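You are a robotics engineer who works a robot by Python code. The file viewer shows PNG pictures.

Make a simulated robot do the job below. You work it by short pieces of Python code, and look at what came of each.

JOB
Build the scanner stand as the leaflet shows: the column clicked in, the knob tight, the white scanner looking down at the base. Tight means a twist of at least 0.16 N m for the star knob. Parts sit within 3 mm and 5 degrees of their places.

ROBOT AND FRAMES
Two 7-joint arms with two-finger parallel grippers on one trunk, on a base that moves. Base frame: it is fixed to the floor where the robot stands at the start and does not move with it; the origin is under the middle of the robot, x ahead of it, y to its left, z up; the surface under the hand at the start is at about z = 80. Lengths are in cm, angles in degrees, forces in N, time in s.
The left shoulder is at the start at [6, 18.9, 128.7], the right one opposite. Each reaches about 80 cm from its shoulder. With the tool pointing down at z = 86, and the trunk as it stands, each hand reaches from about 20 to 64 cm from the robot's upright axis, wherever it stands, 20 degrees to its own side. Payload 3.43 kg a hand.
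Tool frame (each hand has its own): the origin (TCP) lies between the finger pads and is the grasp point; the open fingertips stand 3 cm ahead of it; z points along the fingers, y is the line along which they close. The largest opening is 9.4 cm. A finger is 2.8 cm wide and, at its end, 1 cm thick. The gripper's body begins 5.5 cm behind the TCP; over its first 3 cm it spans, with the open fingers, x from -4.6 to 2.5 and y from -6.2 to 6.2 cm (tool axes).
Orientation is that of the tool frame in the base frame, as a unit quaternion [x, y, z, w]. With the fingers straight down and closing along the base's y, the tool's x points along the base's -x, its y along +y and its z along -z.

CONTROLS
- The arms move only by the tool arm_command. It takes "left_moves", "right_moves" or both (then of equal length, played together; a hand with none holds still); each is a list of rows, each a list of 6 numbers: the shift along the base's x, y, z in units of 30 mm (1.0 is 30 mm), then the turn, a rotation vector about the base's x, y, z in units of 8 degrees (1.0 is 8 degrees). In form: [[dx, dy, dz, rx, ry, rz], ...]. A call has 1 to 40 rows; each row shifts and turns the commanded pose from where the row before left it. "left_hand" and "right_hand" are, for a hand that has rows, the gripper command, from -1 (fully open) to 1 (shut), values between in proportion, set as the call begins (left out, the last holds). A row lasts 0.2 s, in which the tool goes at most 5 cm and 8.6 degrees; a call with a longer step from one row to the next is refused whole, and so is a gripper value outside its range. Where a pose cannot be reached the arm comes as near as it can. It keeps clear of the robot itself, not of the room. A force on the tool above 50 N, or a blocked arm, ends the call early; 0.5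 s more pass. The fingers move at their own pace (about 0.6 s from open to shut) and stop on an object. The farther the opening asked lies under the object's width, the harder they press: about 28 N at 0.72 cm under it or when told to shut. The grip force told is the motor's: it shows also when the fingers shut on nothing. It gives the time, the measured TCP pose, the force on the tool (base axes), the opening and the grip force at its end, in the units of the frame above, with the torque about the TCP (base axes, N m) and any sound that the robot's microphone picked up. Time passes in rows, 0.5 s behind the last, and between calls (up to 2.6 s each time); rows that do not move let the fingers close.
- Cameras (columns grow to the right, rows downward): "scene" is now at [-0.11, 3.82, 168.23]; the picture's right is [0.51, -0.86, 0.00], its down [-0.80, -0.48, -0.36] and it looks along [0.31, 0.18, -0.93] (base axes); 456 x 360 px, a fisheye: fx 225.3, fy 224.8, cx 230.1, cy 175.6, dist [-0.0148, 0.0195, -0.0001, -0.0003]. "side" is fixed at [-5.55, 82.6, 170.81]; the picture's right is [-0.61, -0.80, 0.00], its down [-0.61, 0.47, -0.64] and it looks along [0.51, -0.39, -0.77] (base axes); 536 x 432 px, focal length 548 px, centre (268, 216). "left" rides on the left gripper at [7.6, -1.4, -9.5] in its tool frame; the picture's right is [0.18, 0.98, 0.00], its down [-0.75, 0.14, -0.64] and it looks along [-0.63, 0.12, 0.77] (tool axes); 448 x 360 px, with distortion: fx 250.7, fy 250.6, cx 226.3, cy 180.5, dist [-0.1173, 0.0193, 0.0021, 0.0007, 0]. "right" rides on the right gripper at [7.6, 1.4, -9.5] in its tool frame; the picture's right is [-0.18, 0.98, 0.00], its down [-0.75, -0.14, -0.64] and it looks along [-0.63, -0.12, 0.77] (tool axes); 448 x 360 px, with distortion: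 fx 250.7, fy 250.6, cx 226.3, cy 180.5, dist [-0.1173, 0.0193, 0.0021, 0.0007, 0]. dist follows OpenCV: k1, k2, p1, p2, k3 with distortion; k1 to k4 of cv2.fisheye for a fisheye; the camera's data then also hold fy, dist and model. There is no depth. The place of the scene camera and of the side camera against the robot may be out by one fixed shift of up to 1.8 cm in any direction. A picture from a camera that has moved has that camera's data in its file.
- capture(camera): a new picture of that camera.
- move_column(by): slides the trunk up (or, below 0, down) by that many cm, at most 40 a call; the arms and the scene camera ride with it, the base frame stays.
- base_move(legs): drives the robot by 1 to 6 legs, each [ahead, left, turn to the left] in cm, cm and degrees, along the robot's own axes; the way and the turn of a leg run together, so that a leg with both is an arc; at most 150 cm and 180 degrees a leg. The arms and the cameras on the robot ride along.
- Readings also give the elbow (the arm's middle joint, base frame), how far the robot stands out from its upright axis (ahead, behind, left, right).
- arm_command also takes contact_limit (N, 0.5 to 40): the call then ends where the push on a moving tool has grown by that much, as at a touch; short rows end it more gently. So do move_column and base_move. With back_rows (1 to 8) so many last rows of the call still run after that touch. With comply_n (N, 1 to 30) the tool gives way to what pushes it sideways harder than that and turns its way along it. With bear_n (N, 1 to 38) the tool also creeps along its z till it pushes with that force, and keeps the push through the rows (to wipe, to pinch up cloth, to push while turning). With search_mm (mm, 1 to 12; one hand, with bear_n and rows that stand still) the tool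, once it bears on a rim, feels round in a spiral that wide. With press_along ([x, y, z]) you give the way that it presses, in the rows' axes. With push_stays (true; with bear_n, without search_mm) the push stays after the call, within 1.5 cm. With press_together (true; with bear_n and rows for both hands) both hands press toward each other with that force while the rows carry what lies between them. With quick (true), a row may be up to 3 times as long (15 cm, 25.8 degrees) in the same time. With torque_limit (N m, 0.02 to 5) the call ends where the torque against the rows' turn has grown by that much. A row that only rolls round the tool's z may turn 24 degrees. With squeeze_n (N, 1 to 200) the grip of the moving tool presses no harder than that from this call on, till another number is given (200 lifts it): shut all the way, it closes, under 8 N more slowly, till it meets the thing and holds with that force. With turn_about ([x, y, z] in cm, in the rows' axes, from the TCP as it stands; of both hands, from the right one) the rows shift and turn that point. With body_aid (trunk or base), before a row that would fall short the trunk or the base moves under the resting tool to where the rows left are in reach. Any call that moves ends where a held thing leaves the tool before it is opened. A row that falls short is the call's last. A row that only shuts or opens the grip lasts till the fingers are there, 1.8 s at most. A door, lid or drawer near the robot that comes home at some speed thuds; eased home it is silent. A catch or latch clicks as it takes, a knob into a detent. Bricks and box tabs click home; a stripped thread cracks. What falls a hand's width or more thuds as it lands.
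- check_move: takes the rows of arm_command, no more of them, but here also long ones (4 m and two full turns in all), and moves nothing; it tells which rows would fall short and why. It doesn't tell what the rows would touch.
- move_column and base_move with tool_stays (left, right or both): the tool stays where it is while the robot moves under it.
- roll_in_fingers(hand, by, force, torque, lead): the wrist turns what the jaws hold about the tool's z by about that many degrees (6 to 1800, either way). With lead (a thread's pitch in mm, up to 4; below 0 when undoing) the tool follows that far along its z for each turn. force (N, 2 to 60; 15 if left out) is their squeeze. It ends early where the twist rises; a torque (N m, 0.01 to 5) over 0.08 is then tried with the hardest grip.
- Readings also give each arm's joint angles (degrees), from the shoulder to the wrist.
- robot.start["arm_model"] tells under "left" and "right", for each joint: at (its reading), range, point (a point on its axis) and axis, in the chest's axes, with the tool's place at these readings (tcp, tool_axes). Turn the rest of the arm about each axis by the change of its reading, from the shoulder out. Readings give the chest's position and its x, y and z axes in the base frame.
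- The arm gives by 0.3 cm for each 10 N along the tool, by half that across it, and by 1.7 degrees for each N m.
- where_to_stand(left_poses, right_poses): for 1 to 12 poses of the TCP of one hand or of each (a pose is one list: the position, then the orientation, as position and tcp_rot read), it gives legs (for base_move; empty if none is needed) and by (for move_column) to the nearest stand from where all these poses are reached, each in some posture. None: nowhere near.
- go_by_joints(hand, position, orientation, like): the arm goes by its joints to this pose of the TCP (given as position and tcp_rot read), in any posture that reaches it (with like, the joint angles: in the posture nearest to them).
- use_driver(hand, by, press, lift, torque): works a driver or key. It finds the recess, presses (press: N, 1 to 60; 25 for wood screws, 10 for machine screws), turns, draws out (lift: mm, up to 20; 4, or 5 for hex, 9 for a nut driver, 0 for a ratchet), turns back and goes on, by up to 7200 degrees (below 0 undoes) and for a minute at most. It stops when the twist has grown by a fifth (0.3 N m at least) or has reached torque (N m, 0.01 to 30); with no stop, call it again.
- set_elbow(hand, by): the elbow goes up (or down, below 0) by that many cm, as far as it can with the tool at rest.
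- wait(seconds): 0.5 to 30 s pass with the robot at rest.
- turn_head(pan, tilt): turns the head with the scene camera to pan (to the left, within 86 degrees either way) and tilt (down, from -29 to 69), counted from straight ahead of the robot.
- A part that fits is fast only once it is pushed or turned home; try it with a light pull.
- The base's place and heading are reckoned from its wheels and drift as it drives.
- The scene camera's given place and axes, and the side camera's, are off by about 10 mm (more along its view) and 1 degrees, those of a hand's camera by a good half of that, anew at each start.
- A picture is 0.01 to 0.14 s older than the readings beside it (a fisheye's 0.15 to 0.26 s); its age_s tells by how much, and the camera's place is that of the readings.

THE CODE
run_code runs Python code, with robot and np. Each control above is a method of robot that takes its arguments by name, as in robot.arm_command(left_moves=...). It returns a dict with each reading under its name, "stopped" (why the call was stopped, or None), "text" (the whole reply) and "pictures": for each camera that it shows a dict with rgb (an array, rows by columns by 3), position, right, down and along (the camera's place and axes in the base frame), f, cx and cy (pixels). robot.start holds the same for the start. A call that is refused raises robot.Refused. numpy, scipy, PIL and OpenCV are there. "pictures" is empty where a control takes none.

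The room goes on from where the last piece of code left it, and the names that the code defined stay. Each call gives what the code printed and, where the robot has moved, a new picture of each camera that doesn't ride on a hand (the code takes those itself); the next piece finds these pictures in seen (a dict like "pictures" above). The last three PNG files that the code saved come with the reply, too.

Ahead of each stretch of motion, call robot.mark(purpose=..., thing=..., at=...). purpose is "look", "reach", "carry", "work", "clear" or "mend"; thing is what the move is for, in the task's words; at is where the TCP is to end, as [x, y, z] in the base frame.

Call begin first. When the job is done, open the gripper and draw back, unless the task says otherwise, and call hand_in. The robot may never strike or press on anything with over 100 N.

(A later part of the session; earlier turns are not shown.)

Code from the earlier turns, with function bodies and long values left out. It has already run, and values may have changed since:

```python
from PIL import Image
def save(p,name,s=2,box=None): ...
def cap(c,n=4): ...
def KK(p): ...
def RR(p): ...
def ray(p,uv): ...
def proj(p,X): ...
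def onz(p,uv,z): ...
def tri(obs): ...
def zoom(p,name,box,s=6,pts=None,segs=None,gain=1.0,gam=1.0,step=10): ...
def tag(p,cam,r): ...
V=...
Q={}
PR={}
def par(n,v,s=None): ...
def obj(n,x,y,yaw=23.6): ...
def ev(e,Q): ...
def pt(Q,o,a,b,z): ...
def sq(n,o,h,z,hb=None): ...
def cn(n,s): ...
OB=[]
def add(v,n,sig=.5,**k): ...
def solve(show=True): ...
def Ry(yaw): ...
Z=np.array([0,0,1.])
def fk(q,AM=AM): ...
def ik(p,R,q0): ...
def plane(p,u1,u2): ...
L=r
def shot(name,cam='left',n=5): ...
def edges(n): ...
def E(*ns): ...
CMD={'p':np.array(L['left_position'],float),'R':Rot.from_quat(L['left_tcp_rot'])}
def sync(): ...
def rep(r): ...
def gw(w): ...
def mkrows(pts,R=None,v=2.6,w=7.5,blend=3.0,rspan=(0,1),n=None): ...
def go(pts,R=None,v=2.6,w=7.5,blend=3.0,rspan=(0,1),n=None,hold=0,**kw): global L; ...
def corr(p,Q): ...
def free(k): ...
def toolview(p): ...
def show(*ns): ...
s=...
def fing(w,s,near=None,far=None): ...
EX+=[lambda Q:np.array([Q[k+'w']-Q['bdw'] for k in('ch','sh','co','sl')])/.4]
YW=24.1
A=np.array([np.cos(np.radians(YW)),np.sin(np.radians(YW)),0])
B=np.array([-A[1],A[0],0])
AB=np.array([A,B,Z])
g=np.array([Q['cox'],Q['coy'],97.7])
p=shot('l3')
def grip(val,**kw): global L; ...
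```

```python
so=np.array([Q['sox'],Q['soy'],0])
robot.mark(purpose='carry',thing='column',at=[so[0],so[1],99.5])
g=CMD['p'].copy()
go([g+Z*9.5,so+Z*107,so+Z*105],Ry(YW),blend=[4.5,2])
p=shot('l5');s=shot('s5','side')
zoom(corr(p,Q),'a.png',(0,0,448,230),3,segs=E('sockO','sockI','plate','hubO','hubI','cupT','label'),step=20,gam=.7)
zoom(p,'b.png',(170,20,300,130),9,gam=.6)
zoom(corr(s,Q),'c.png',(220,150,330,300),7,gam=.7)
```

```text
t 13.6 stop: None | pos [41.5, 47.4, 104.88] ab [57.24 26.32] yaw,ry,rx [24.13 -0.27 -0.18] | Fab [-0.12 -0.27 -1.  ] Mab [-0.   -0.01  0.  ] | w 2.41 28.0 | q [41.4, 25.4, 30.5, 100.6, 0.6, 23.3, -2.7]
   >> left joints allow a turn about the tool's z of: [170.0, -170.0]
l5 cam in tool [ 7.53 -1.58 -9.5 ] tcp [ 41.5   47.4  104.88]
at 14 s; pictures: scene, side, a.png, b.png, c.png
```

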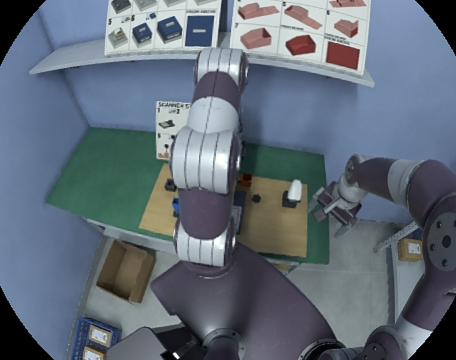

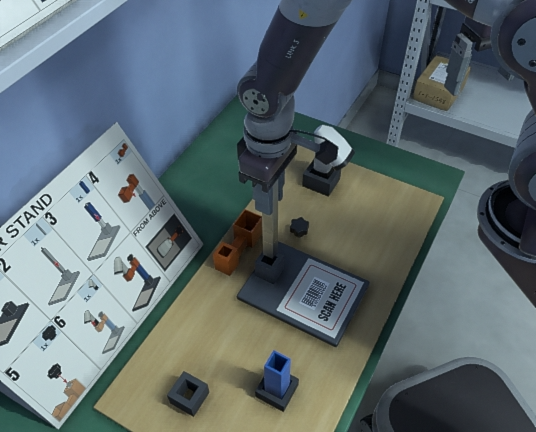

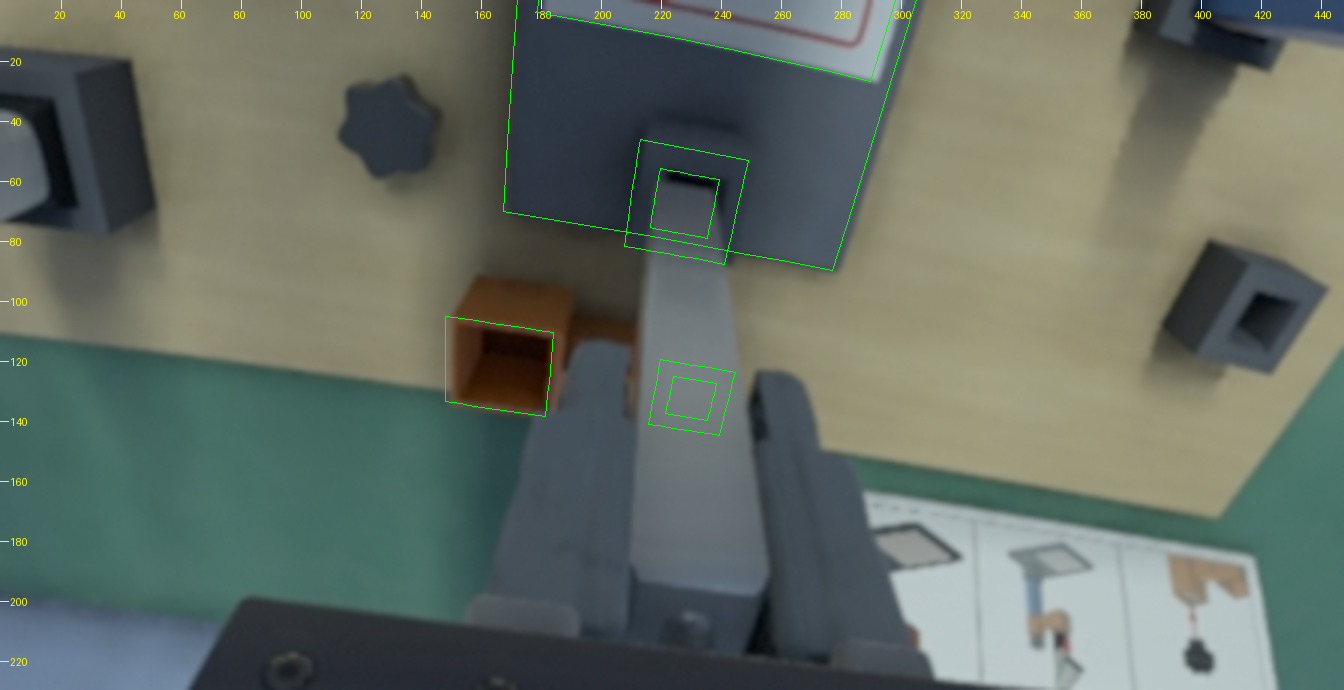

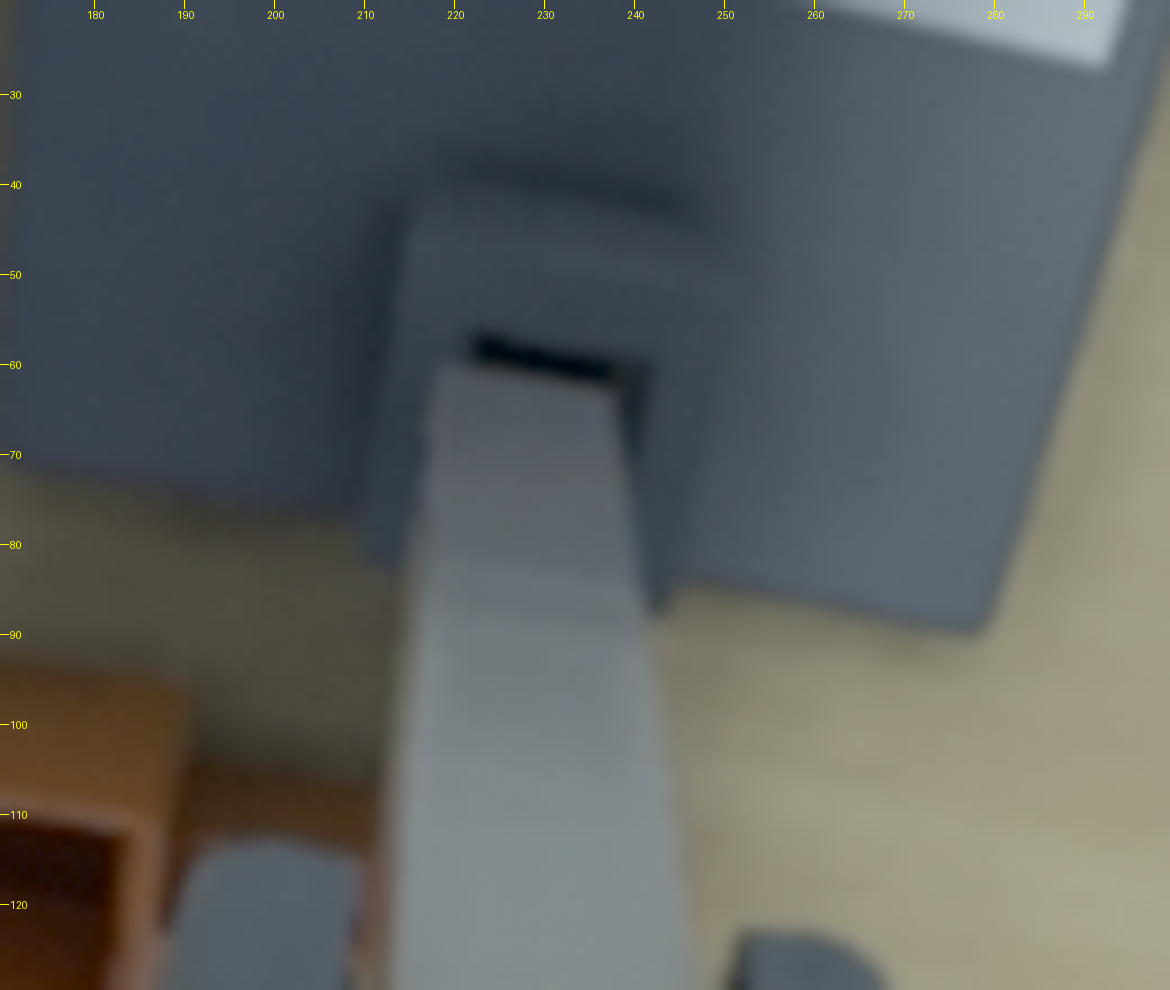

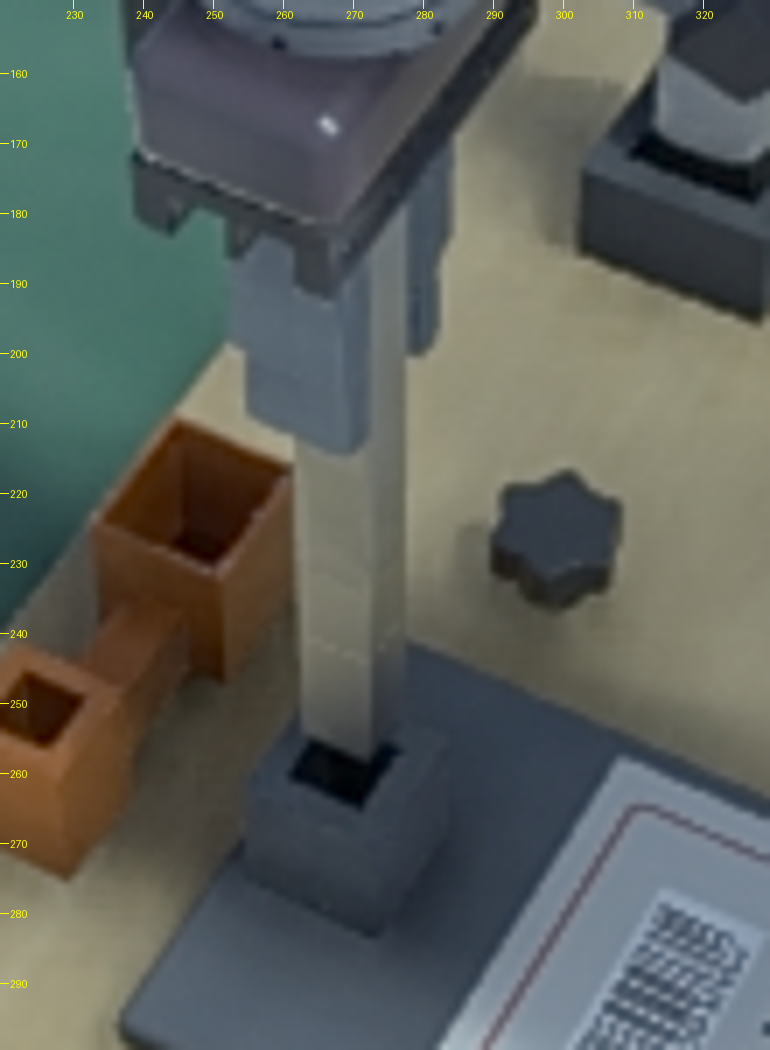

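```python
free('l5');free('l3')
add('l3','chB',mm=(209,43),mp=(254.7,52));add('l3','chT',mp=(258,60),pm=(201,99))
add('l5','sockI',mm=(221.5,56),mp=(241.7,59.7));add('l5','sockO',.8,pp=(243.3,88.3),pm=(209.3,82.3));add('l5','label',pp=(292.5,27.3));add('l5','red',.8,pp=(285.5,15));add('l5','plate',.8,pp=(279,90.5));add('l5','board',.8,pp=(405.5,172.5))
add('l5','chT',1,mp=(442,95.5),pp=(422,124));add('l5','chB',1,mm=(402.5,79),pm=(386,108))
add('l5','cupT',1,mm=(149,105.3),pm=(149,134),mp=(185.5,110.5));add('l5','cupB',1,mm=(158,91),mp=(190.5,95.5));add('l5','scB',1,mp=(43,19),pp=(51,68.5));add('l5','scT',1,pp=(35.5,77.5))
OB.append(('l5',('kn',0,0,'z0+knh'),(127.5,42.5),1,'knob'))
obj('cb',41.5,47.4,24);par('cbh',.95,.1);par('cbz',88);sq('colB','cb','cbh','cbz')
add('l5','colB',mm=(218,59.5),mp=(237.8,63));add('s0','colB',mp=(271.5,257.7),pp=(262.3,253.7),mm=(277.3,250))
EX+=[lambda Q:(Q['cbw']-24.13)/.5]
solve()
print(AB@(pt(Q,'so',0,0,'z0+soh')-pt(Q,'cb',0,0,'cbz')))
zoom(corr(V['l5'],Q),'a.png',(190,30,270,100),12,gam=.5,segs=E('sockI','colB'))
zoom(corr(V['s5'],Q),'b.png',(245,230,295,290),16,gam=.6,segs=E('sockI','colB'))
```

```text
cost 75.4585743363374 527
left_tx=0.06±0.07, left_rx=-0.44±0.09, left_ty=-0.04±0.03, left_ry=0.00±0.15, left_tz=-0.69±0.08, left_rz=0.29±0.13, right_tx=0.19±0.24, right_rx=-0.45±0.26, right_ty=0.07±0.26, right_ry=-0.11±0.25, right_tz=-0.27±0.25, right_rz=-0.20±0.21, side_tx=0.01±0.22, side_rx=0.47±0.13, side_ty=-0.52±0.21, side_ry=-0.12±0.15, side_tz=-1.52±0.27, side_rz=0.59±0.14, scene_tx=-0.35±0.74, scene_rx=-0.82±0.45, scene_ty=-0.43±0.77, scene_ry=0.36±0.47, scene_tz=-0.86±0.69, scene_rz=0.57±0.32, z0=80.66±0.16, bdx=36.69±0.11, bdy=45.63±0.10, bdw=24.14±0.15, sox=41.30±0.10, soy=47.70±0.08, sow=24.10±0.19, cox=30.26±0.08, coy=72.44±0.06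, cow=24.13±0.40, chx=30.28±0.08, chy=72.39±0.07, chw=24.18±0.27, slx=22.60±0.08, sly=60.16±0.08, slw=24.17±0.35, shx=22.59±0.08, shy=60.15±0.08, shw=23.94±0.32, arx=48.31±0.13, ary=52.90±0.09, arw=24.09±0.36, knx=46.14±0.14, kny=36.55±0.12, knw=23.60±0.10, scx=54.26±0.17, scy=23.79±0.17, scw=24.25±0.76, bda=18.01±0.08, bdb=36.05±0.12, bf=2.82±0.06, bn=17.32±0.10, bb=7.30±0.05, bh=1.55±0.07, lf=4.96±0.05, ln=16.62±0.07, lb=6.55±0.04, rf=6.04±0.05, rn=15.58±0.07, rb=5.36±0.04, soo=1.95±0.03, soi=1.09±0.02, soh=6.03±0.10, cow_=0.92±0.02, coh=19.63±0.14, cho=2.33±0.02, chh=3.27±0.08, slo=1.46±0.02, sli=1.11±0.03, slh=10.86±0.11, sho=2.61±0.02, shh=2.31±0.11, aro=1.64±0.03, ari=0.96±0.04, arh=4.95±0.11, cud=8.53±0.07, cua=2.08±0.04, cub=2.27±0.03, cuh=4.96±0.09, knh=2.64±0.13, sca=3.15±0.04, scb=3.02±0.07, sch=3.82±0.13, odx=-0.10±0.19, ody=0.34±0.14, odw=0.10±0.15, l0_tx=0.01±0.07, l0_rx=0.01±0.10, l0_ty=0.01±0.07, l0_ry=0.01±0.10, l0_tz=-0.00±0.06, l0_rz=-0.01±0.11, l1_tx=0.00±0.06, l1_rx=0.17±0.10, l1_ty=0.06±0.07, l1_ry=0.02±0.09, l1_tz=-0.02±0.06, l1_rz=-0.01±0.09, l2_tx=-0.05±0.06, l2_rx=-0.05±0.09, l2_ty=-0.02±0.06, l2_ry=-0.02±0.09, l2_tz=0.02±0.06, l2_rz=0.07±0.10, tx=0.00±0.00, ty=0.00±0.00, tw=-0.00±0.00, ftz=3.03±0.06, ftx=1.34±0.02, fwb=0.02±0.03, scx_=2.52±0.04, scz_=-6.31±0.07, scy1=2.07±0.03, scy2=3.79±0.06, gbx=2.49±0.04, gbz=-5.50±0.05, gby=4.51±0.07, l5_tx=0.00±0.06, l5_rx=0.01±0.10, l5_ty=-0.01±0.06, l5_ry=0.02±0.10, l5_tz=0.00±0.06, l5_rz=0.01±0.09, l3_tx=0.05±0.06, l3_rx=-0.03±0.11, l3_ty=-0.03±0.06, l3_ry=-0.06±0.11, l3_tz=0.00±0.07, l3_rz=-0.04±0.12, cbx=41.47±0.11, cby=47.34±0.08, cbw=24.14±0.48, cbh=1.02±0.03, cbz=88.17±0.17
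l0 shTpp [ 1.65 -0.2 ]
l2 hubOmm [-2.6   1.18]
[-0.01  0.4  -1.48]
at 14 s; pictures: a.png, b.png
```

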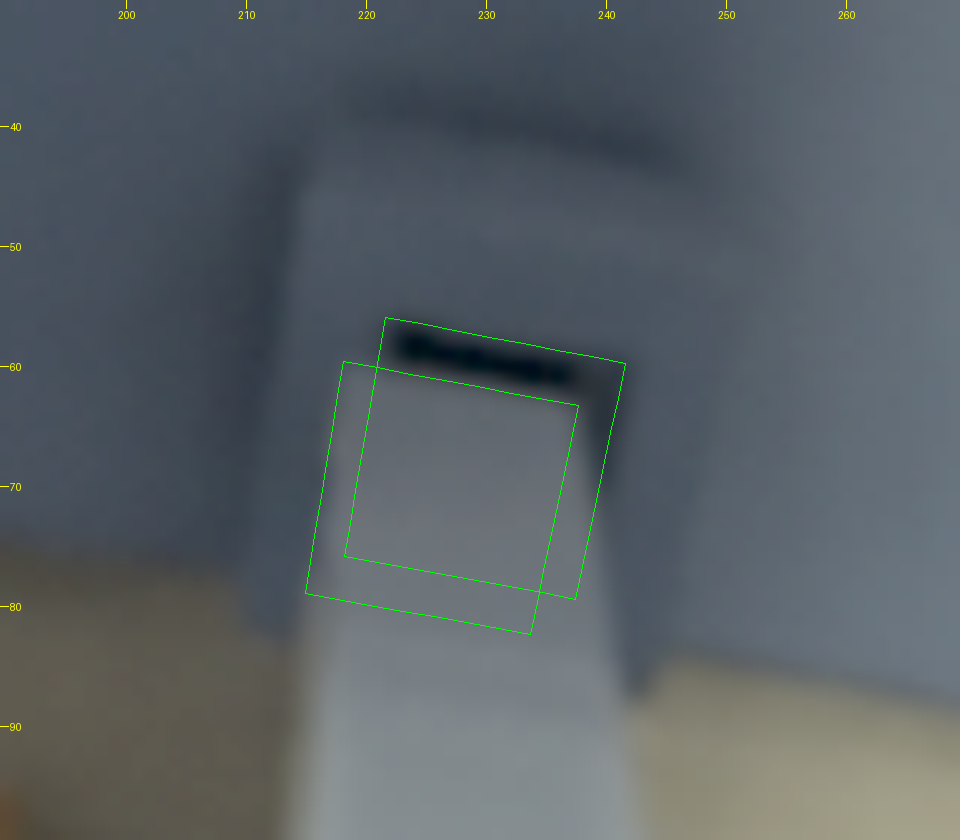

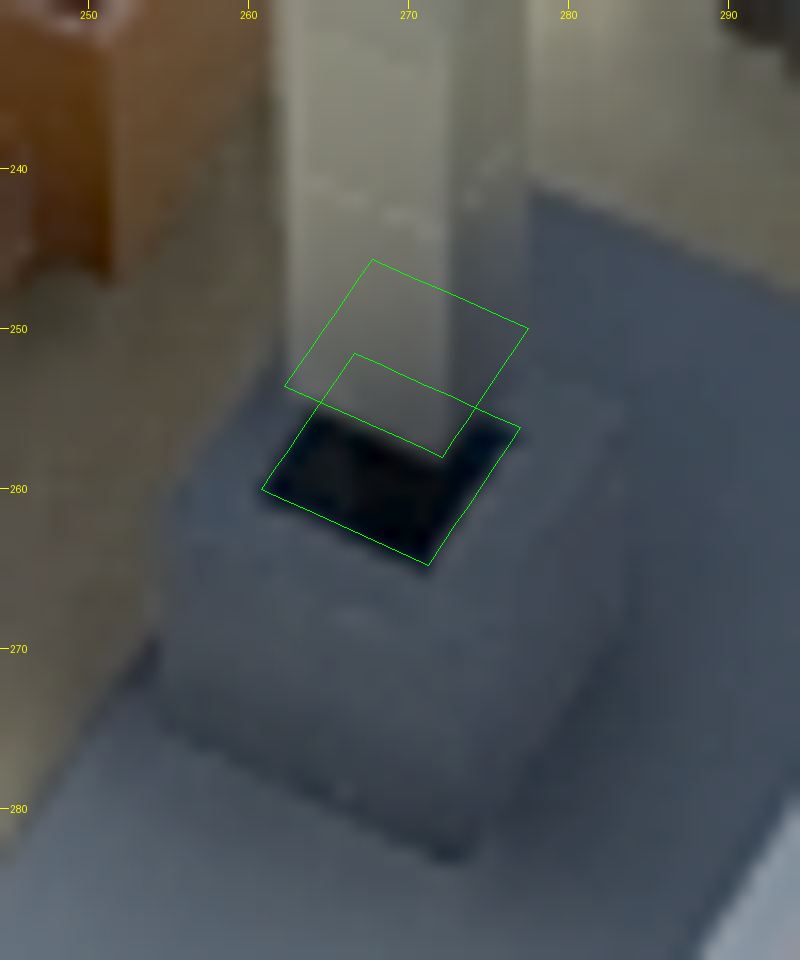

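```python
sync();g=CMD['p']+B*.39
go([g-Z*.7,g-Z*4.0],v=.45,blend=.3,contact_limit=4)
p=shot('l6');s=shot('s6','side')
zoom(corr(p,Q),'a.png',(190,30,270,110),10,gam=.5)
zoom(corr(s,Q),'b.png',(245,230,295,290),12,gam=.6)
```

```text
t 16.3 stop: None | pos [41.39, 47.66, 101.06] ab [57.24 26.6 ] yaw,ry,rx [24.13 -0.36 -0.04] | Fab [-0.18  1.07 -1.5 ] Mab [ 0.01 -0.01 -0.04] | w 2.41 27.8 | q [42.0, 31.0, 32.8, 97.6, 0.7, 18.3, -3.4]
   >> left joints allow a turn about the tool's z of: [170.0, -170.0]
l6 cam in tool [ 7.55 -1.27 -9.35] tcp [ 41.39  47.66 101.06]
at 16 s; pictures: scene, side, a.png, b.png
```

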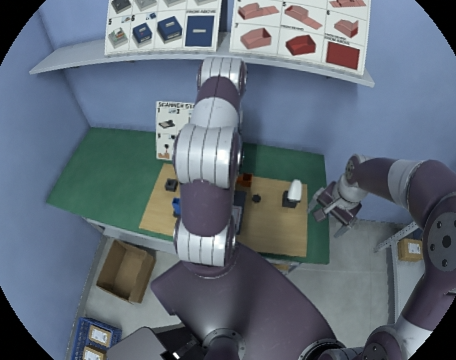

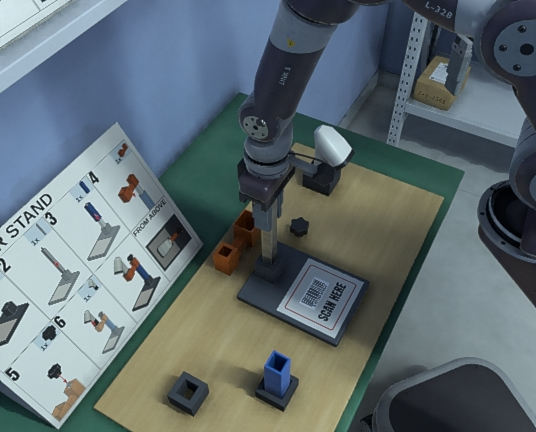

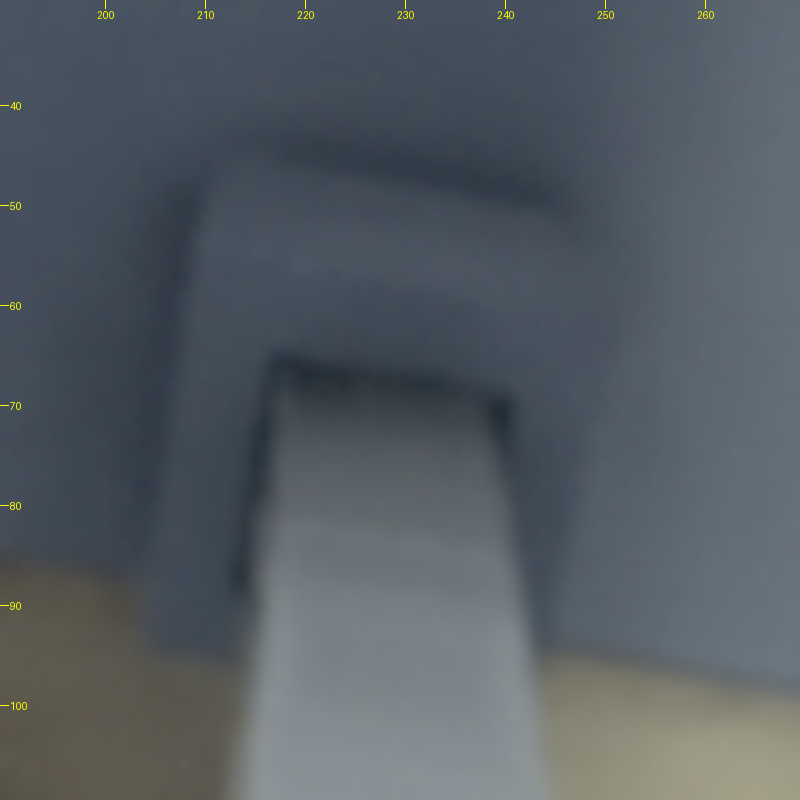

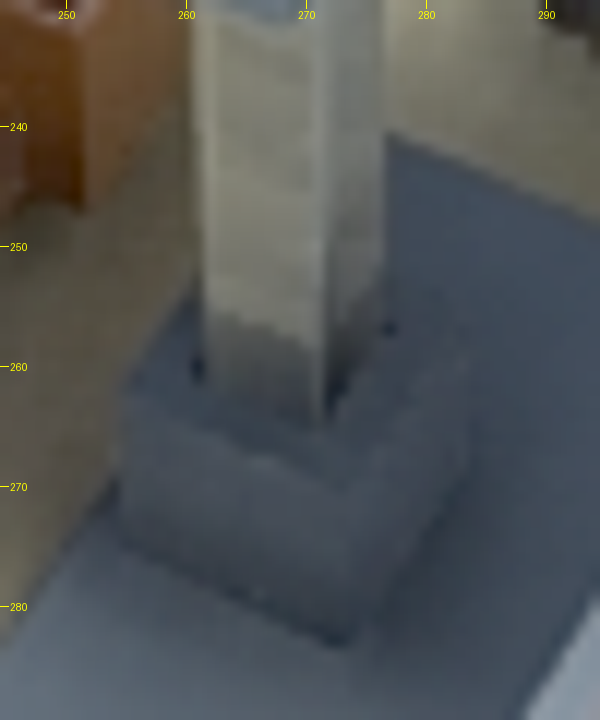

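```python
robot.mark(purpose='work',thing='column',at=[41.35,47.7,99.3])
go(CMD['p']-Z*3.0,v=.2,contact_limit=26)
p=shot('l7')
zoom(p,'a.png',(160,30,300,230),5,gam=.6)
```

```text
t 19.8 stop: stopped in row 15 (left hand): the force on the tool changed by as much as was asked; the commanded pose now lies on the row's line, as far along as the tool got | pos [41.52, 47.79, 99.7] ab [57.41 26.67] yaw,ry,rx [24.24 -0.34  0.07] | Fab [-1.37 -1.36  1.1 ] Mab [-0.    0.11  0.  ] | w 2.41 28.1 | q [42.0, 33.4, 33.3, 95.9, 0.4, 17.1, -3.2]
   >> left joints allow a turn about the tool's z of: [170.0, -170.0]
   >> heard: snap
   >> stopped in row 15 (left hand): the force on the tool changed by as much as was asked; the commanded pose now lies on the row's line, as far along as the tool got
l7 cam in tool [ 7.72 -1.33 -9.31] tcp [41.52 47.79 99.7 ]
at 20 s; pictures: scene, side, a.png
```

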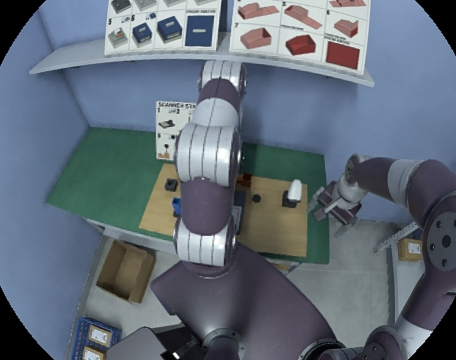

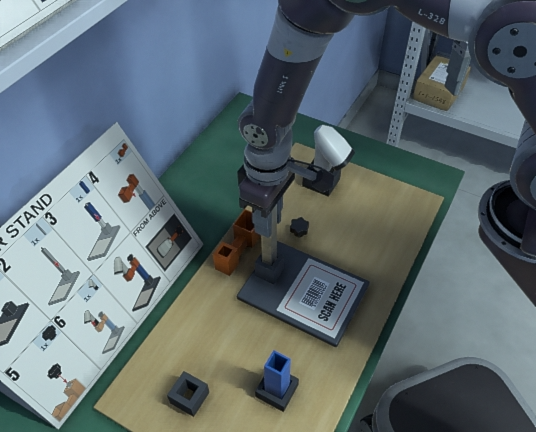

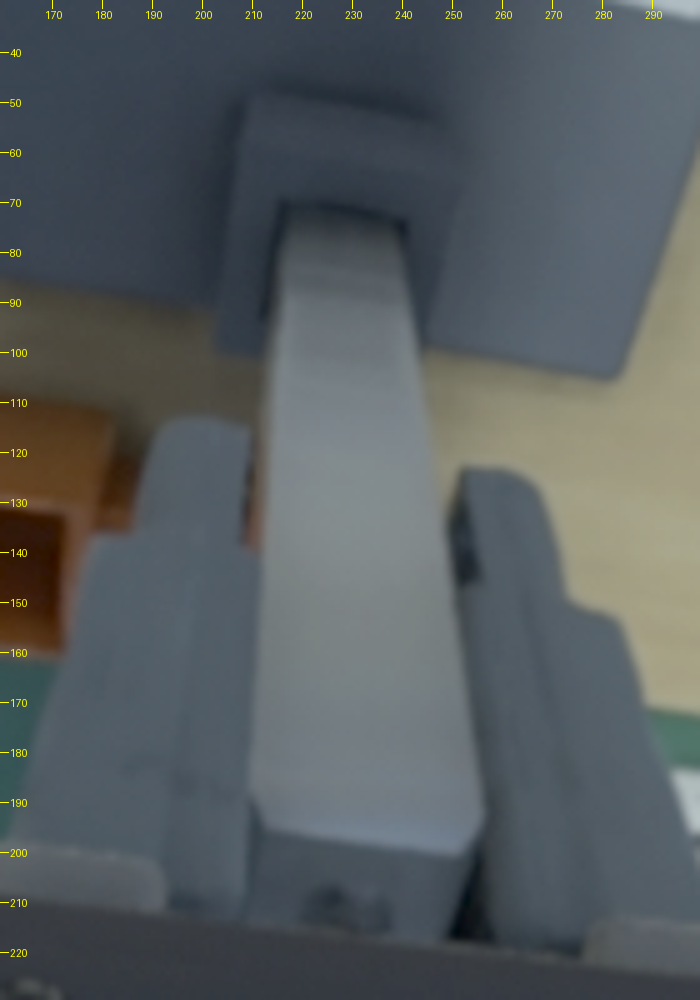

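```python
go(CMD['p']+Z*.25,n=3,hold=2,contact_limit=7)
p=shot('l8')
ims=[np.array(zoom(V[k],None,(190,30,300,230),5,gam=.6)) for k in('l7','l8')];Image.fromarray(np.hstack(ims)).save('a.png')
```

```text
t 21.2 stop: stopped in row 4 (left hand): the force on the tool changed by as much as was asked; the commanded pose now lies on the row's line, as far along as the tool got | pos [41.5, 47.78, 99.7] ab [57.39 26.67] yaw,ry,rx [24.24 -0.34  0.07] | Fab [ 1.79 -1.13 -3.4 ] Mab [0.12 0.   0.01] | w 2.41 27.9 | q [42.0, 33.1, 33.5, 96.4, 0.3, 16.7, -3.1]
   >> left joints allow a turn about the tool's z of: [170.0, -170.0]
   >> stopped in row 4 (left hand): the force on the tool changed by as much as was asked; the commanded pose now lies on the row's line, as far along as the tool got
l8 cam in tool [ 7.73 -1.33 -9.3 ] tcp [41.5  47.78 99.7 ]
at 21 s; pictures: scene, side, a.png
```

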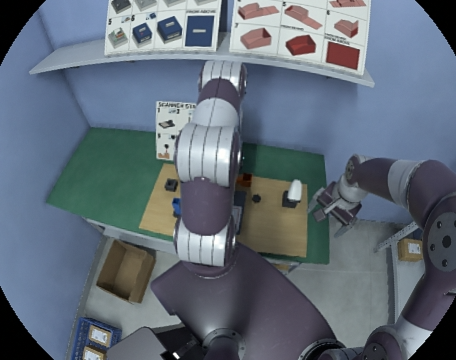

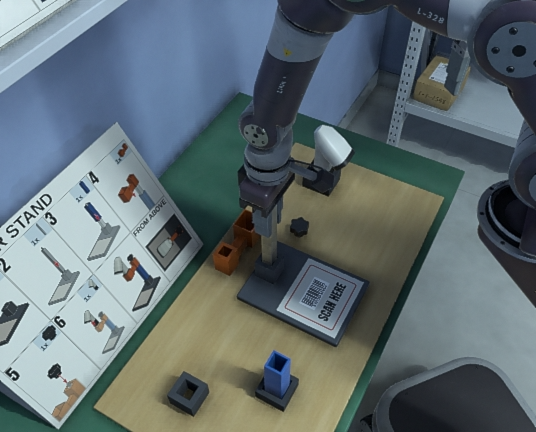

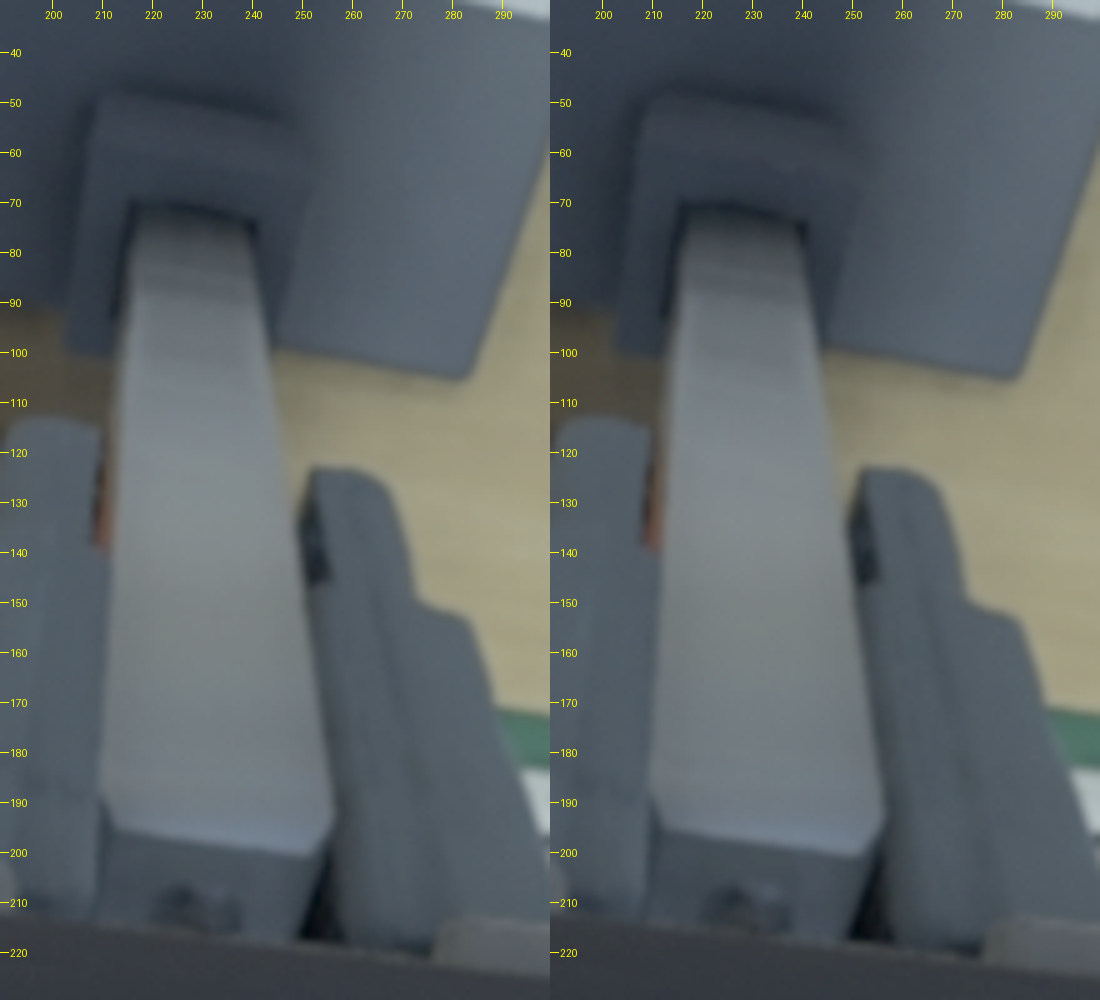

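```python
colTCP=np.array(L['left_position'])
robot.mark(purpose='clear',thing='column',at=[41.5,47.8,107.8])
rows,pe=mkrows([CMD['p']+Z*8.1]);L=robot.arm_command(left_moves=[[0]*6]*2+rows,left_hand=gw(6));rep(L);CMD['p']=pe
p=shot('l9');s=shot('s9','side');c=shot('c9','scene')
zoom(p,'a.png',(190,30,280,150),9,gam=.6)
zoom(s,'b.png',(235,160,305,290),8,gam=.7)
zoom(p,'c.png',(0,0,320,150),4,gam=.6)
sc_=corr(c,Q);s0=corr(V['s0'],Q)
t=corr(V['t'],Q);d=ray(t,(210,139))[0];print('pad step',t['position']+d*(1.34-t['position'][0])/d[0])
g_=c['rgb'].astype(int)[50:75,300];print([(50+i,list(x)) for i,x in enumerate(g_)])
```

```text
t 23.2 stop: None | pos [41.33, 47.72, 107.71] ab [57.21 26.68] yaw,ry,rx [24.24 -0.34  0.07] | Fab [ 0.58 -0.92 -0.8 ] Mab [-0.01  0.    0.01] | w 5.96 0.0 | q [42.0, 21.7, 29.0, 102.0, 0.2, 27.0, -3.0]
   >> left joints allow a turn about the tool's z of: [170.0, -170.0]
l9 cam in tool [ 7.62 -1.52 -9.5 ] tcp [ 41.33  47.72 107.71]
pad step [ 1.34 -1.07  0.43]
[(50, [np.int64(114), np.int64(52), np.int64(51)]), (51, [np.int64(114), np.int64(51), np.int64(51)]), (52, [np.int64(109), np.int64(51), np.int64(50)]), (53, [np.int64(99), np.int64(53), np.int64(52)]), (54, [np.int64(141), np.int64(115), np.int64(114)]), (55, [np.int64(221), np.int64(217), np.int64(215)]), (56, [np.int64(216), np.int64(223), np.int64(220)]), (57, [np.int64(198), np.int64(208), np.int64(206)]), (58, [np.int64(186), np.int64(196), np.int64(194)]), (59, [np.int64(194), np.int64(203), np.int64(200)]), (60, [np.int64(162), np.int64(170), np.int64(169)]), (61, [np.int64(157), np.int64(166), np.int64(167)]), (62, [np.int64(133), np.int64(144), np.int64(149)]), (63, [np.int64(141), np.int64(153), np.int64(161)]), (64, [np.int64(133), np.int64(146), np.int64(155)]), (65, [np.int64(169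), np.int64(183), np.int64(192)]), (66, [np.int64(161), np.int64(175), np.int64(183)]), (67, [np.int64(159), np.int64(173), np.int64(181)]), (68, [np.int64(161), np.int64(174), np.int64(183)]), (69, [np.int64(156), np.int64(169), np.int64(180)]), (70, [np.int64(114), np.int64(127), np.int64(142)]), (71, [np.int64(65), np.int64(78), np.int64(98)]), (72, [np.int64(70), np.int64(83), np.int64(106)]), (73, [np.int64(72), np.int64(86), np.int64(109)]), (74, [np.int64(72), np.int64(85), np.int64(110)])]
at 23 s; pictures: scene, side, a.png, b.png, c.png
```

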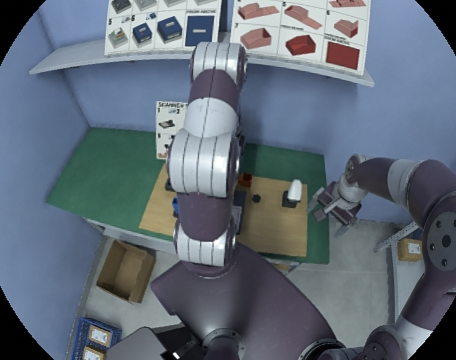

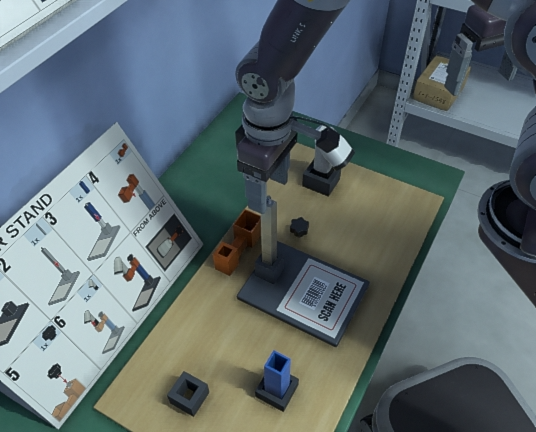

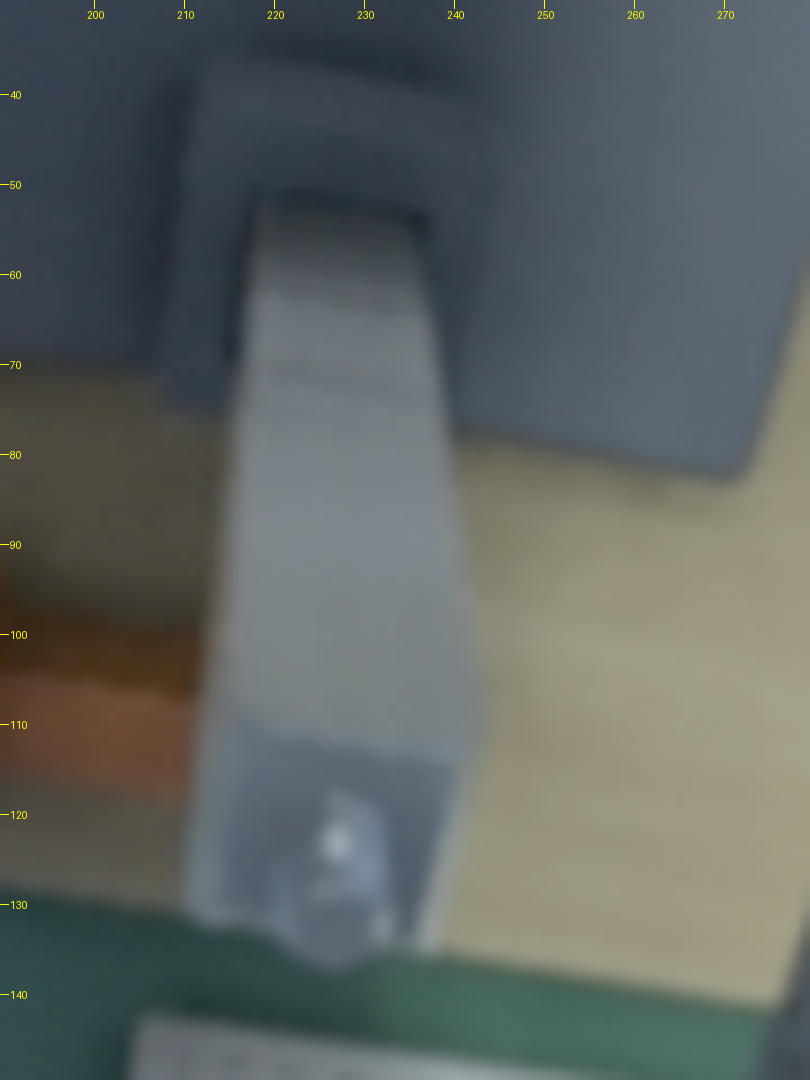

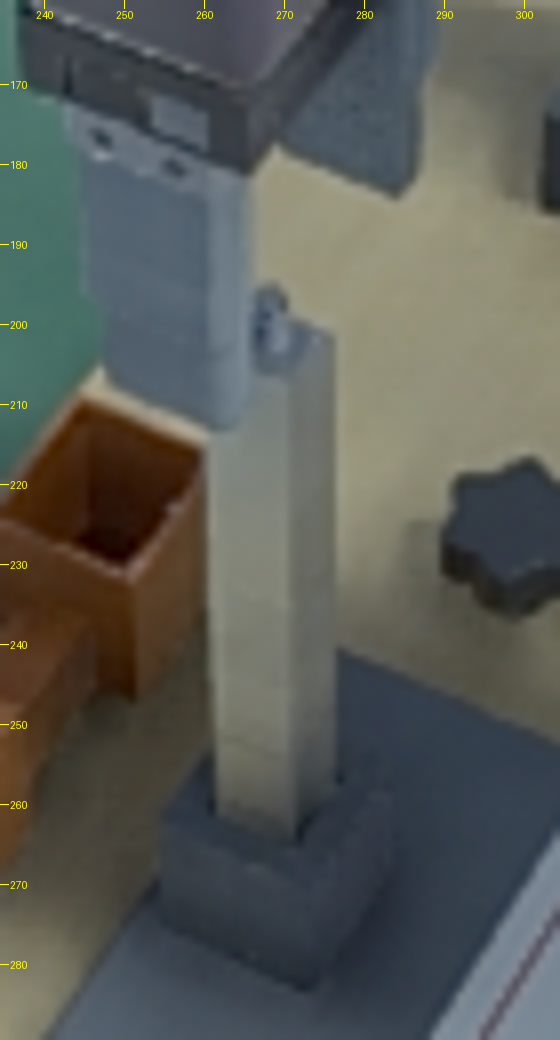

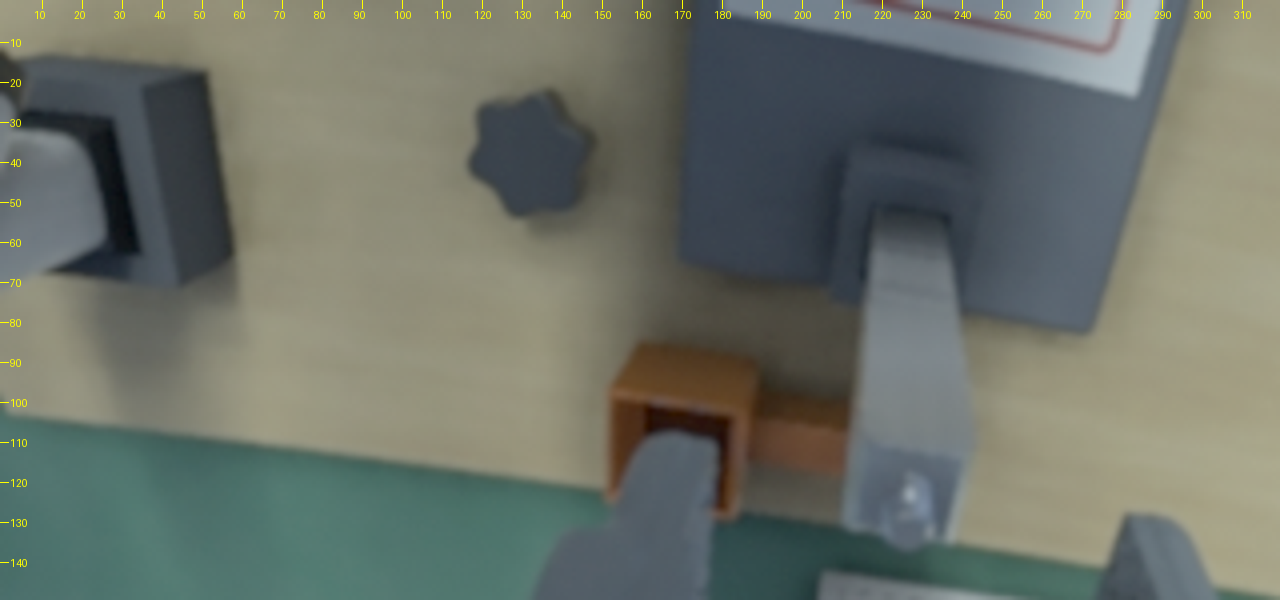

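```python
free('l9')
obj('ct',41.35,47.7,24.1);par('cth',.8,.1);par('ctz',102.4);par('stz',103.4);sq('ctT','ct','cth','ctz');EX+=[lambda Q:(Q['ctw']-Q['sow'])/.5]
add('l9','ctT',.7,mm=(216.5,110),mp=(240,114),pp=(235.3,134.7),pm=(213.5,131.5));add('s0','ctT',.8,mp=(270.3,206.5),mm=(275.5,200))
OB.append(('l9',('ct',0,0,'stz'),(226.5,132.7),.6,'stud'));OB.append(('s0',('ct',0,0,'stz'),(268.3,196.8),.6,'stud'))
add('l9','sockI',.7,mm=(217.7,50),mp=(237,53.3));add('l9','label',pp=(284,24));add('l9','plate',.8,pp=(272,83.2),pm=(169,64.5));add('l9','scB',.8,mp=(51,17),pp=(58,62.5));add('l9','scT',.8,pp=(44.5,71),mp=(35,21))
add('l9','cupT',.8,mm=(151.5,96.5),pm=(151,124.5),mp=(186.5,101.5),pp=(183.7,129.5));add('l9','cupB',.8,mm=(159,84.5),mp=(190,89))
solve(False);show('ctx','cty','ctz','stz','cth','sox','soy','slx','sly','z0','slh','soh')
s0=corr(V['s0'],Q);sc_=corr(V['c9'],Q)
d1=AB@ray(s0,[60,48.5])[0];p1=AB@s0['position'];d2=AB@ray(sc_,[300,70])[0];p2=AB@sc_['position']
t=np.linalg.solve([[d1[0],-d2[0]],[d1[2],-d2[2]]],[p2[0]-p1[0],p2[2]-p1[2]]);print('shelf',p1+t[0]*d1)
sl=np.array([Q['slx'],Q['sly'],0]);sync()
robot.mark(purpose='reach',thing='blue sleeve',at=[sl[0],sl[1],92.7])
go([sl+Z*106,sl+Z*97],Ry(YW),blend=8,v=3)
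p=shot('l10')
zoom(corr(p,Q),'a.png',(0,0,448,230),3,segs=E('slO','slI','shT','plate','label','chT'),step=20,gam=.7)
zoom(p,'b.png',(180,30,290,150),9,gam=.6)
```

```text
ctx=41.34, cty=47.71, ctz=102.50, stz=103.81, cth=0.79, sox=41.31, soy=47.70, slx=22.61, sly=60.16, z0=80.68, slh=10.85, soh=6.01
shelf [ 68.33  47.1  139.22]
t 26.0 stop: None | pos [22.52, 60.17, 96.99] ab [45.13 45.73] yaw,ry,rx [24.35 -0.02 -0.11] | Fab [ 0.1  -0.26  0.3 ] Mab [-0.03 -0.01  0.  ] | w 5.96 0.0 | q [80.1, 31.8, 39.7, 100.7, 0.3, 7.7, -41.3]
   >> left joints allow a turn about the tool's z of: [130.0, -210.0]
l10 cam in tool [ 7.61 -1.4  -9.52] tcp [22.52 60.17 96.99]
at 26 s; pictures: scene, side, a.png, b.png
```

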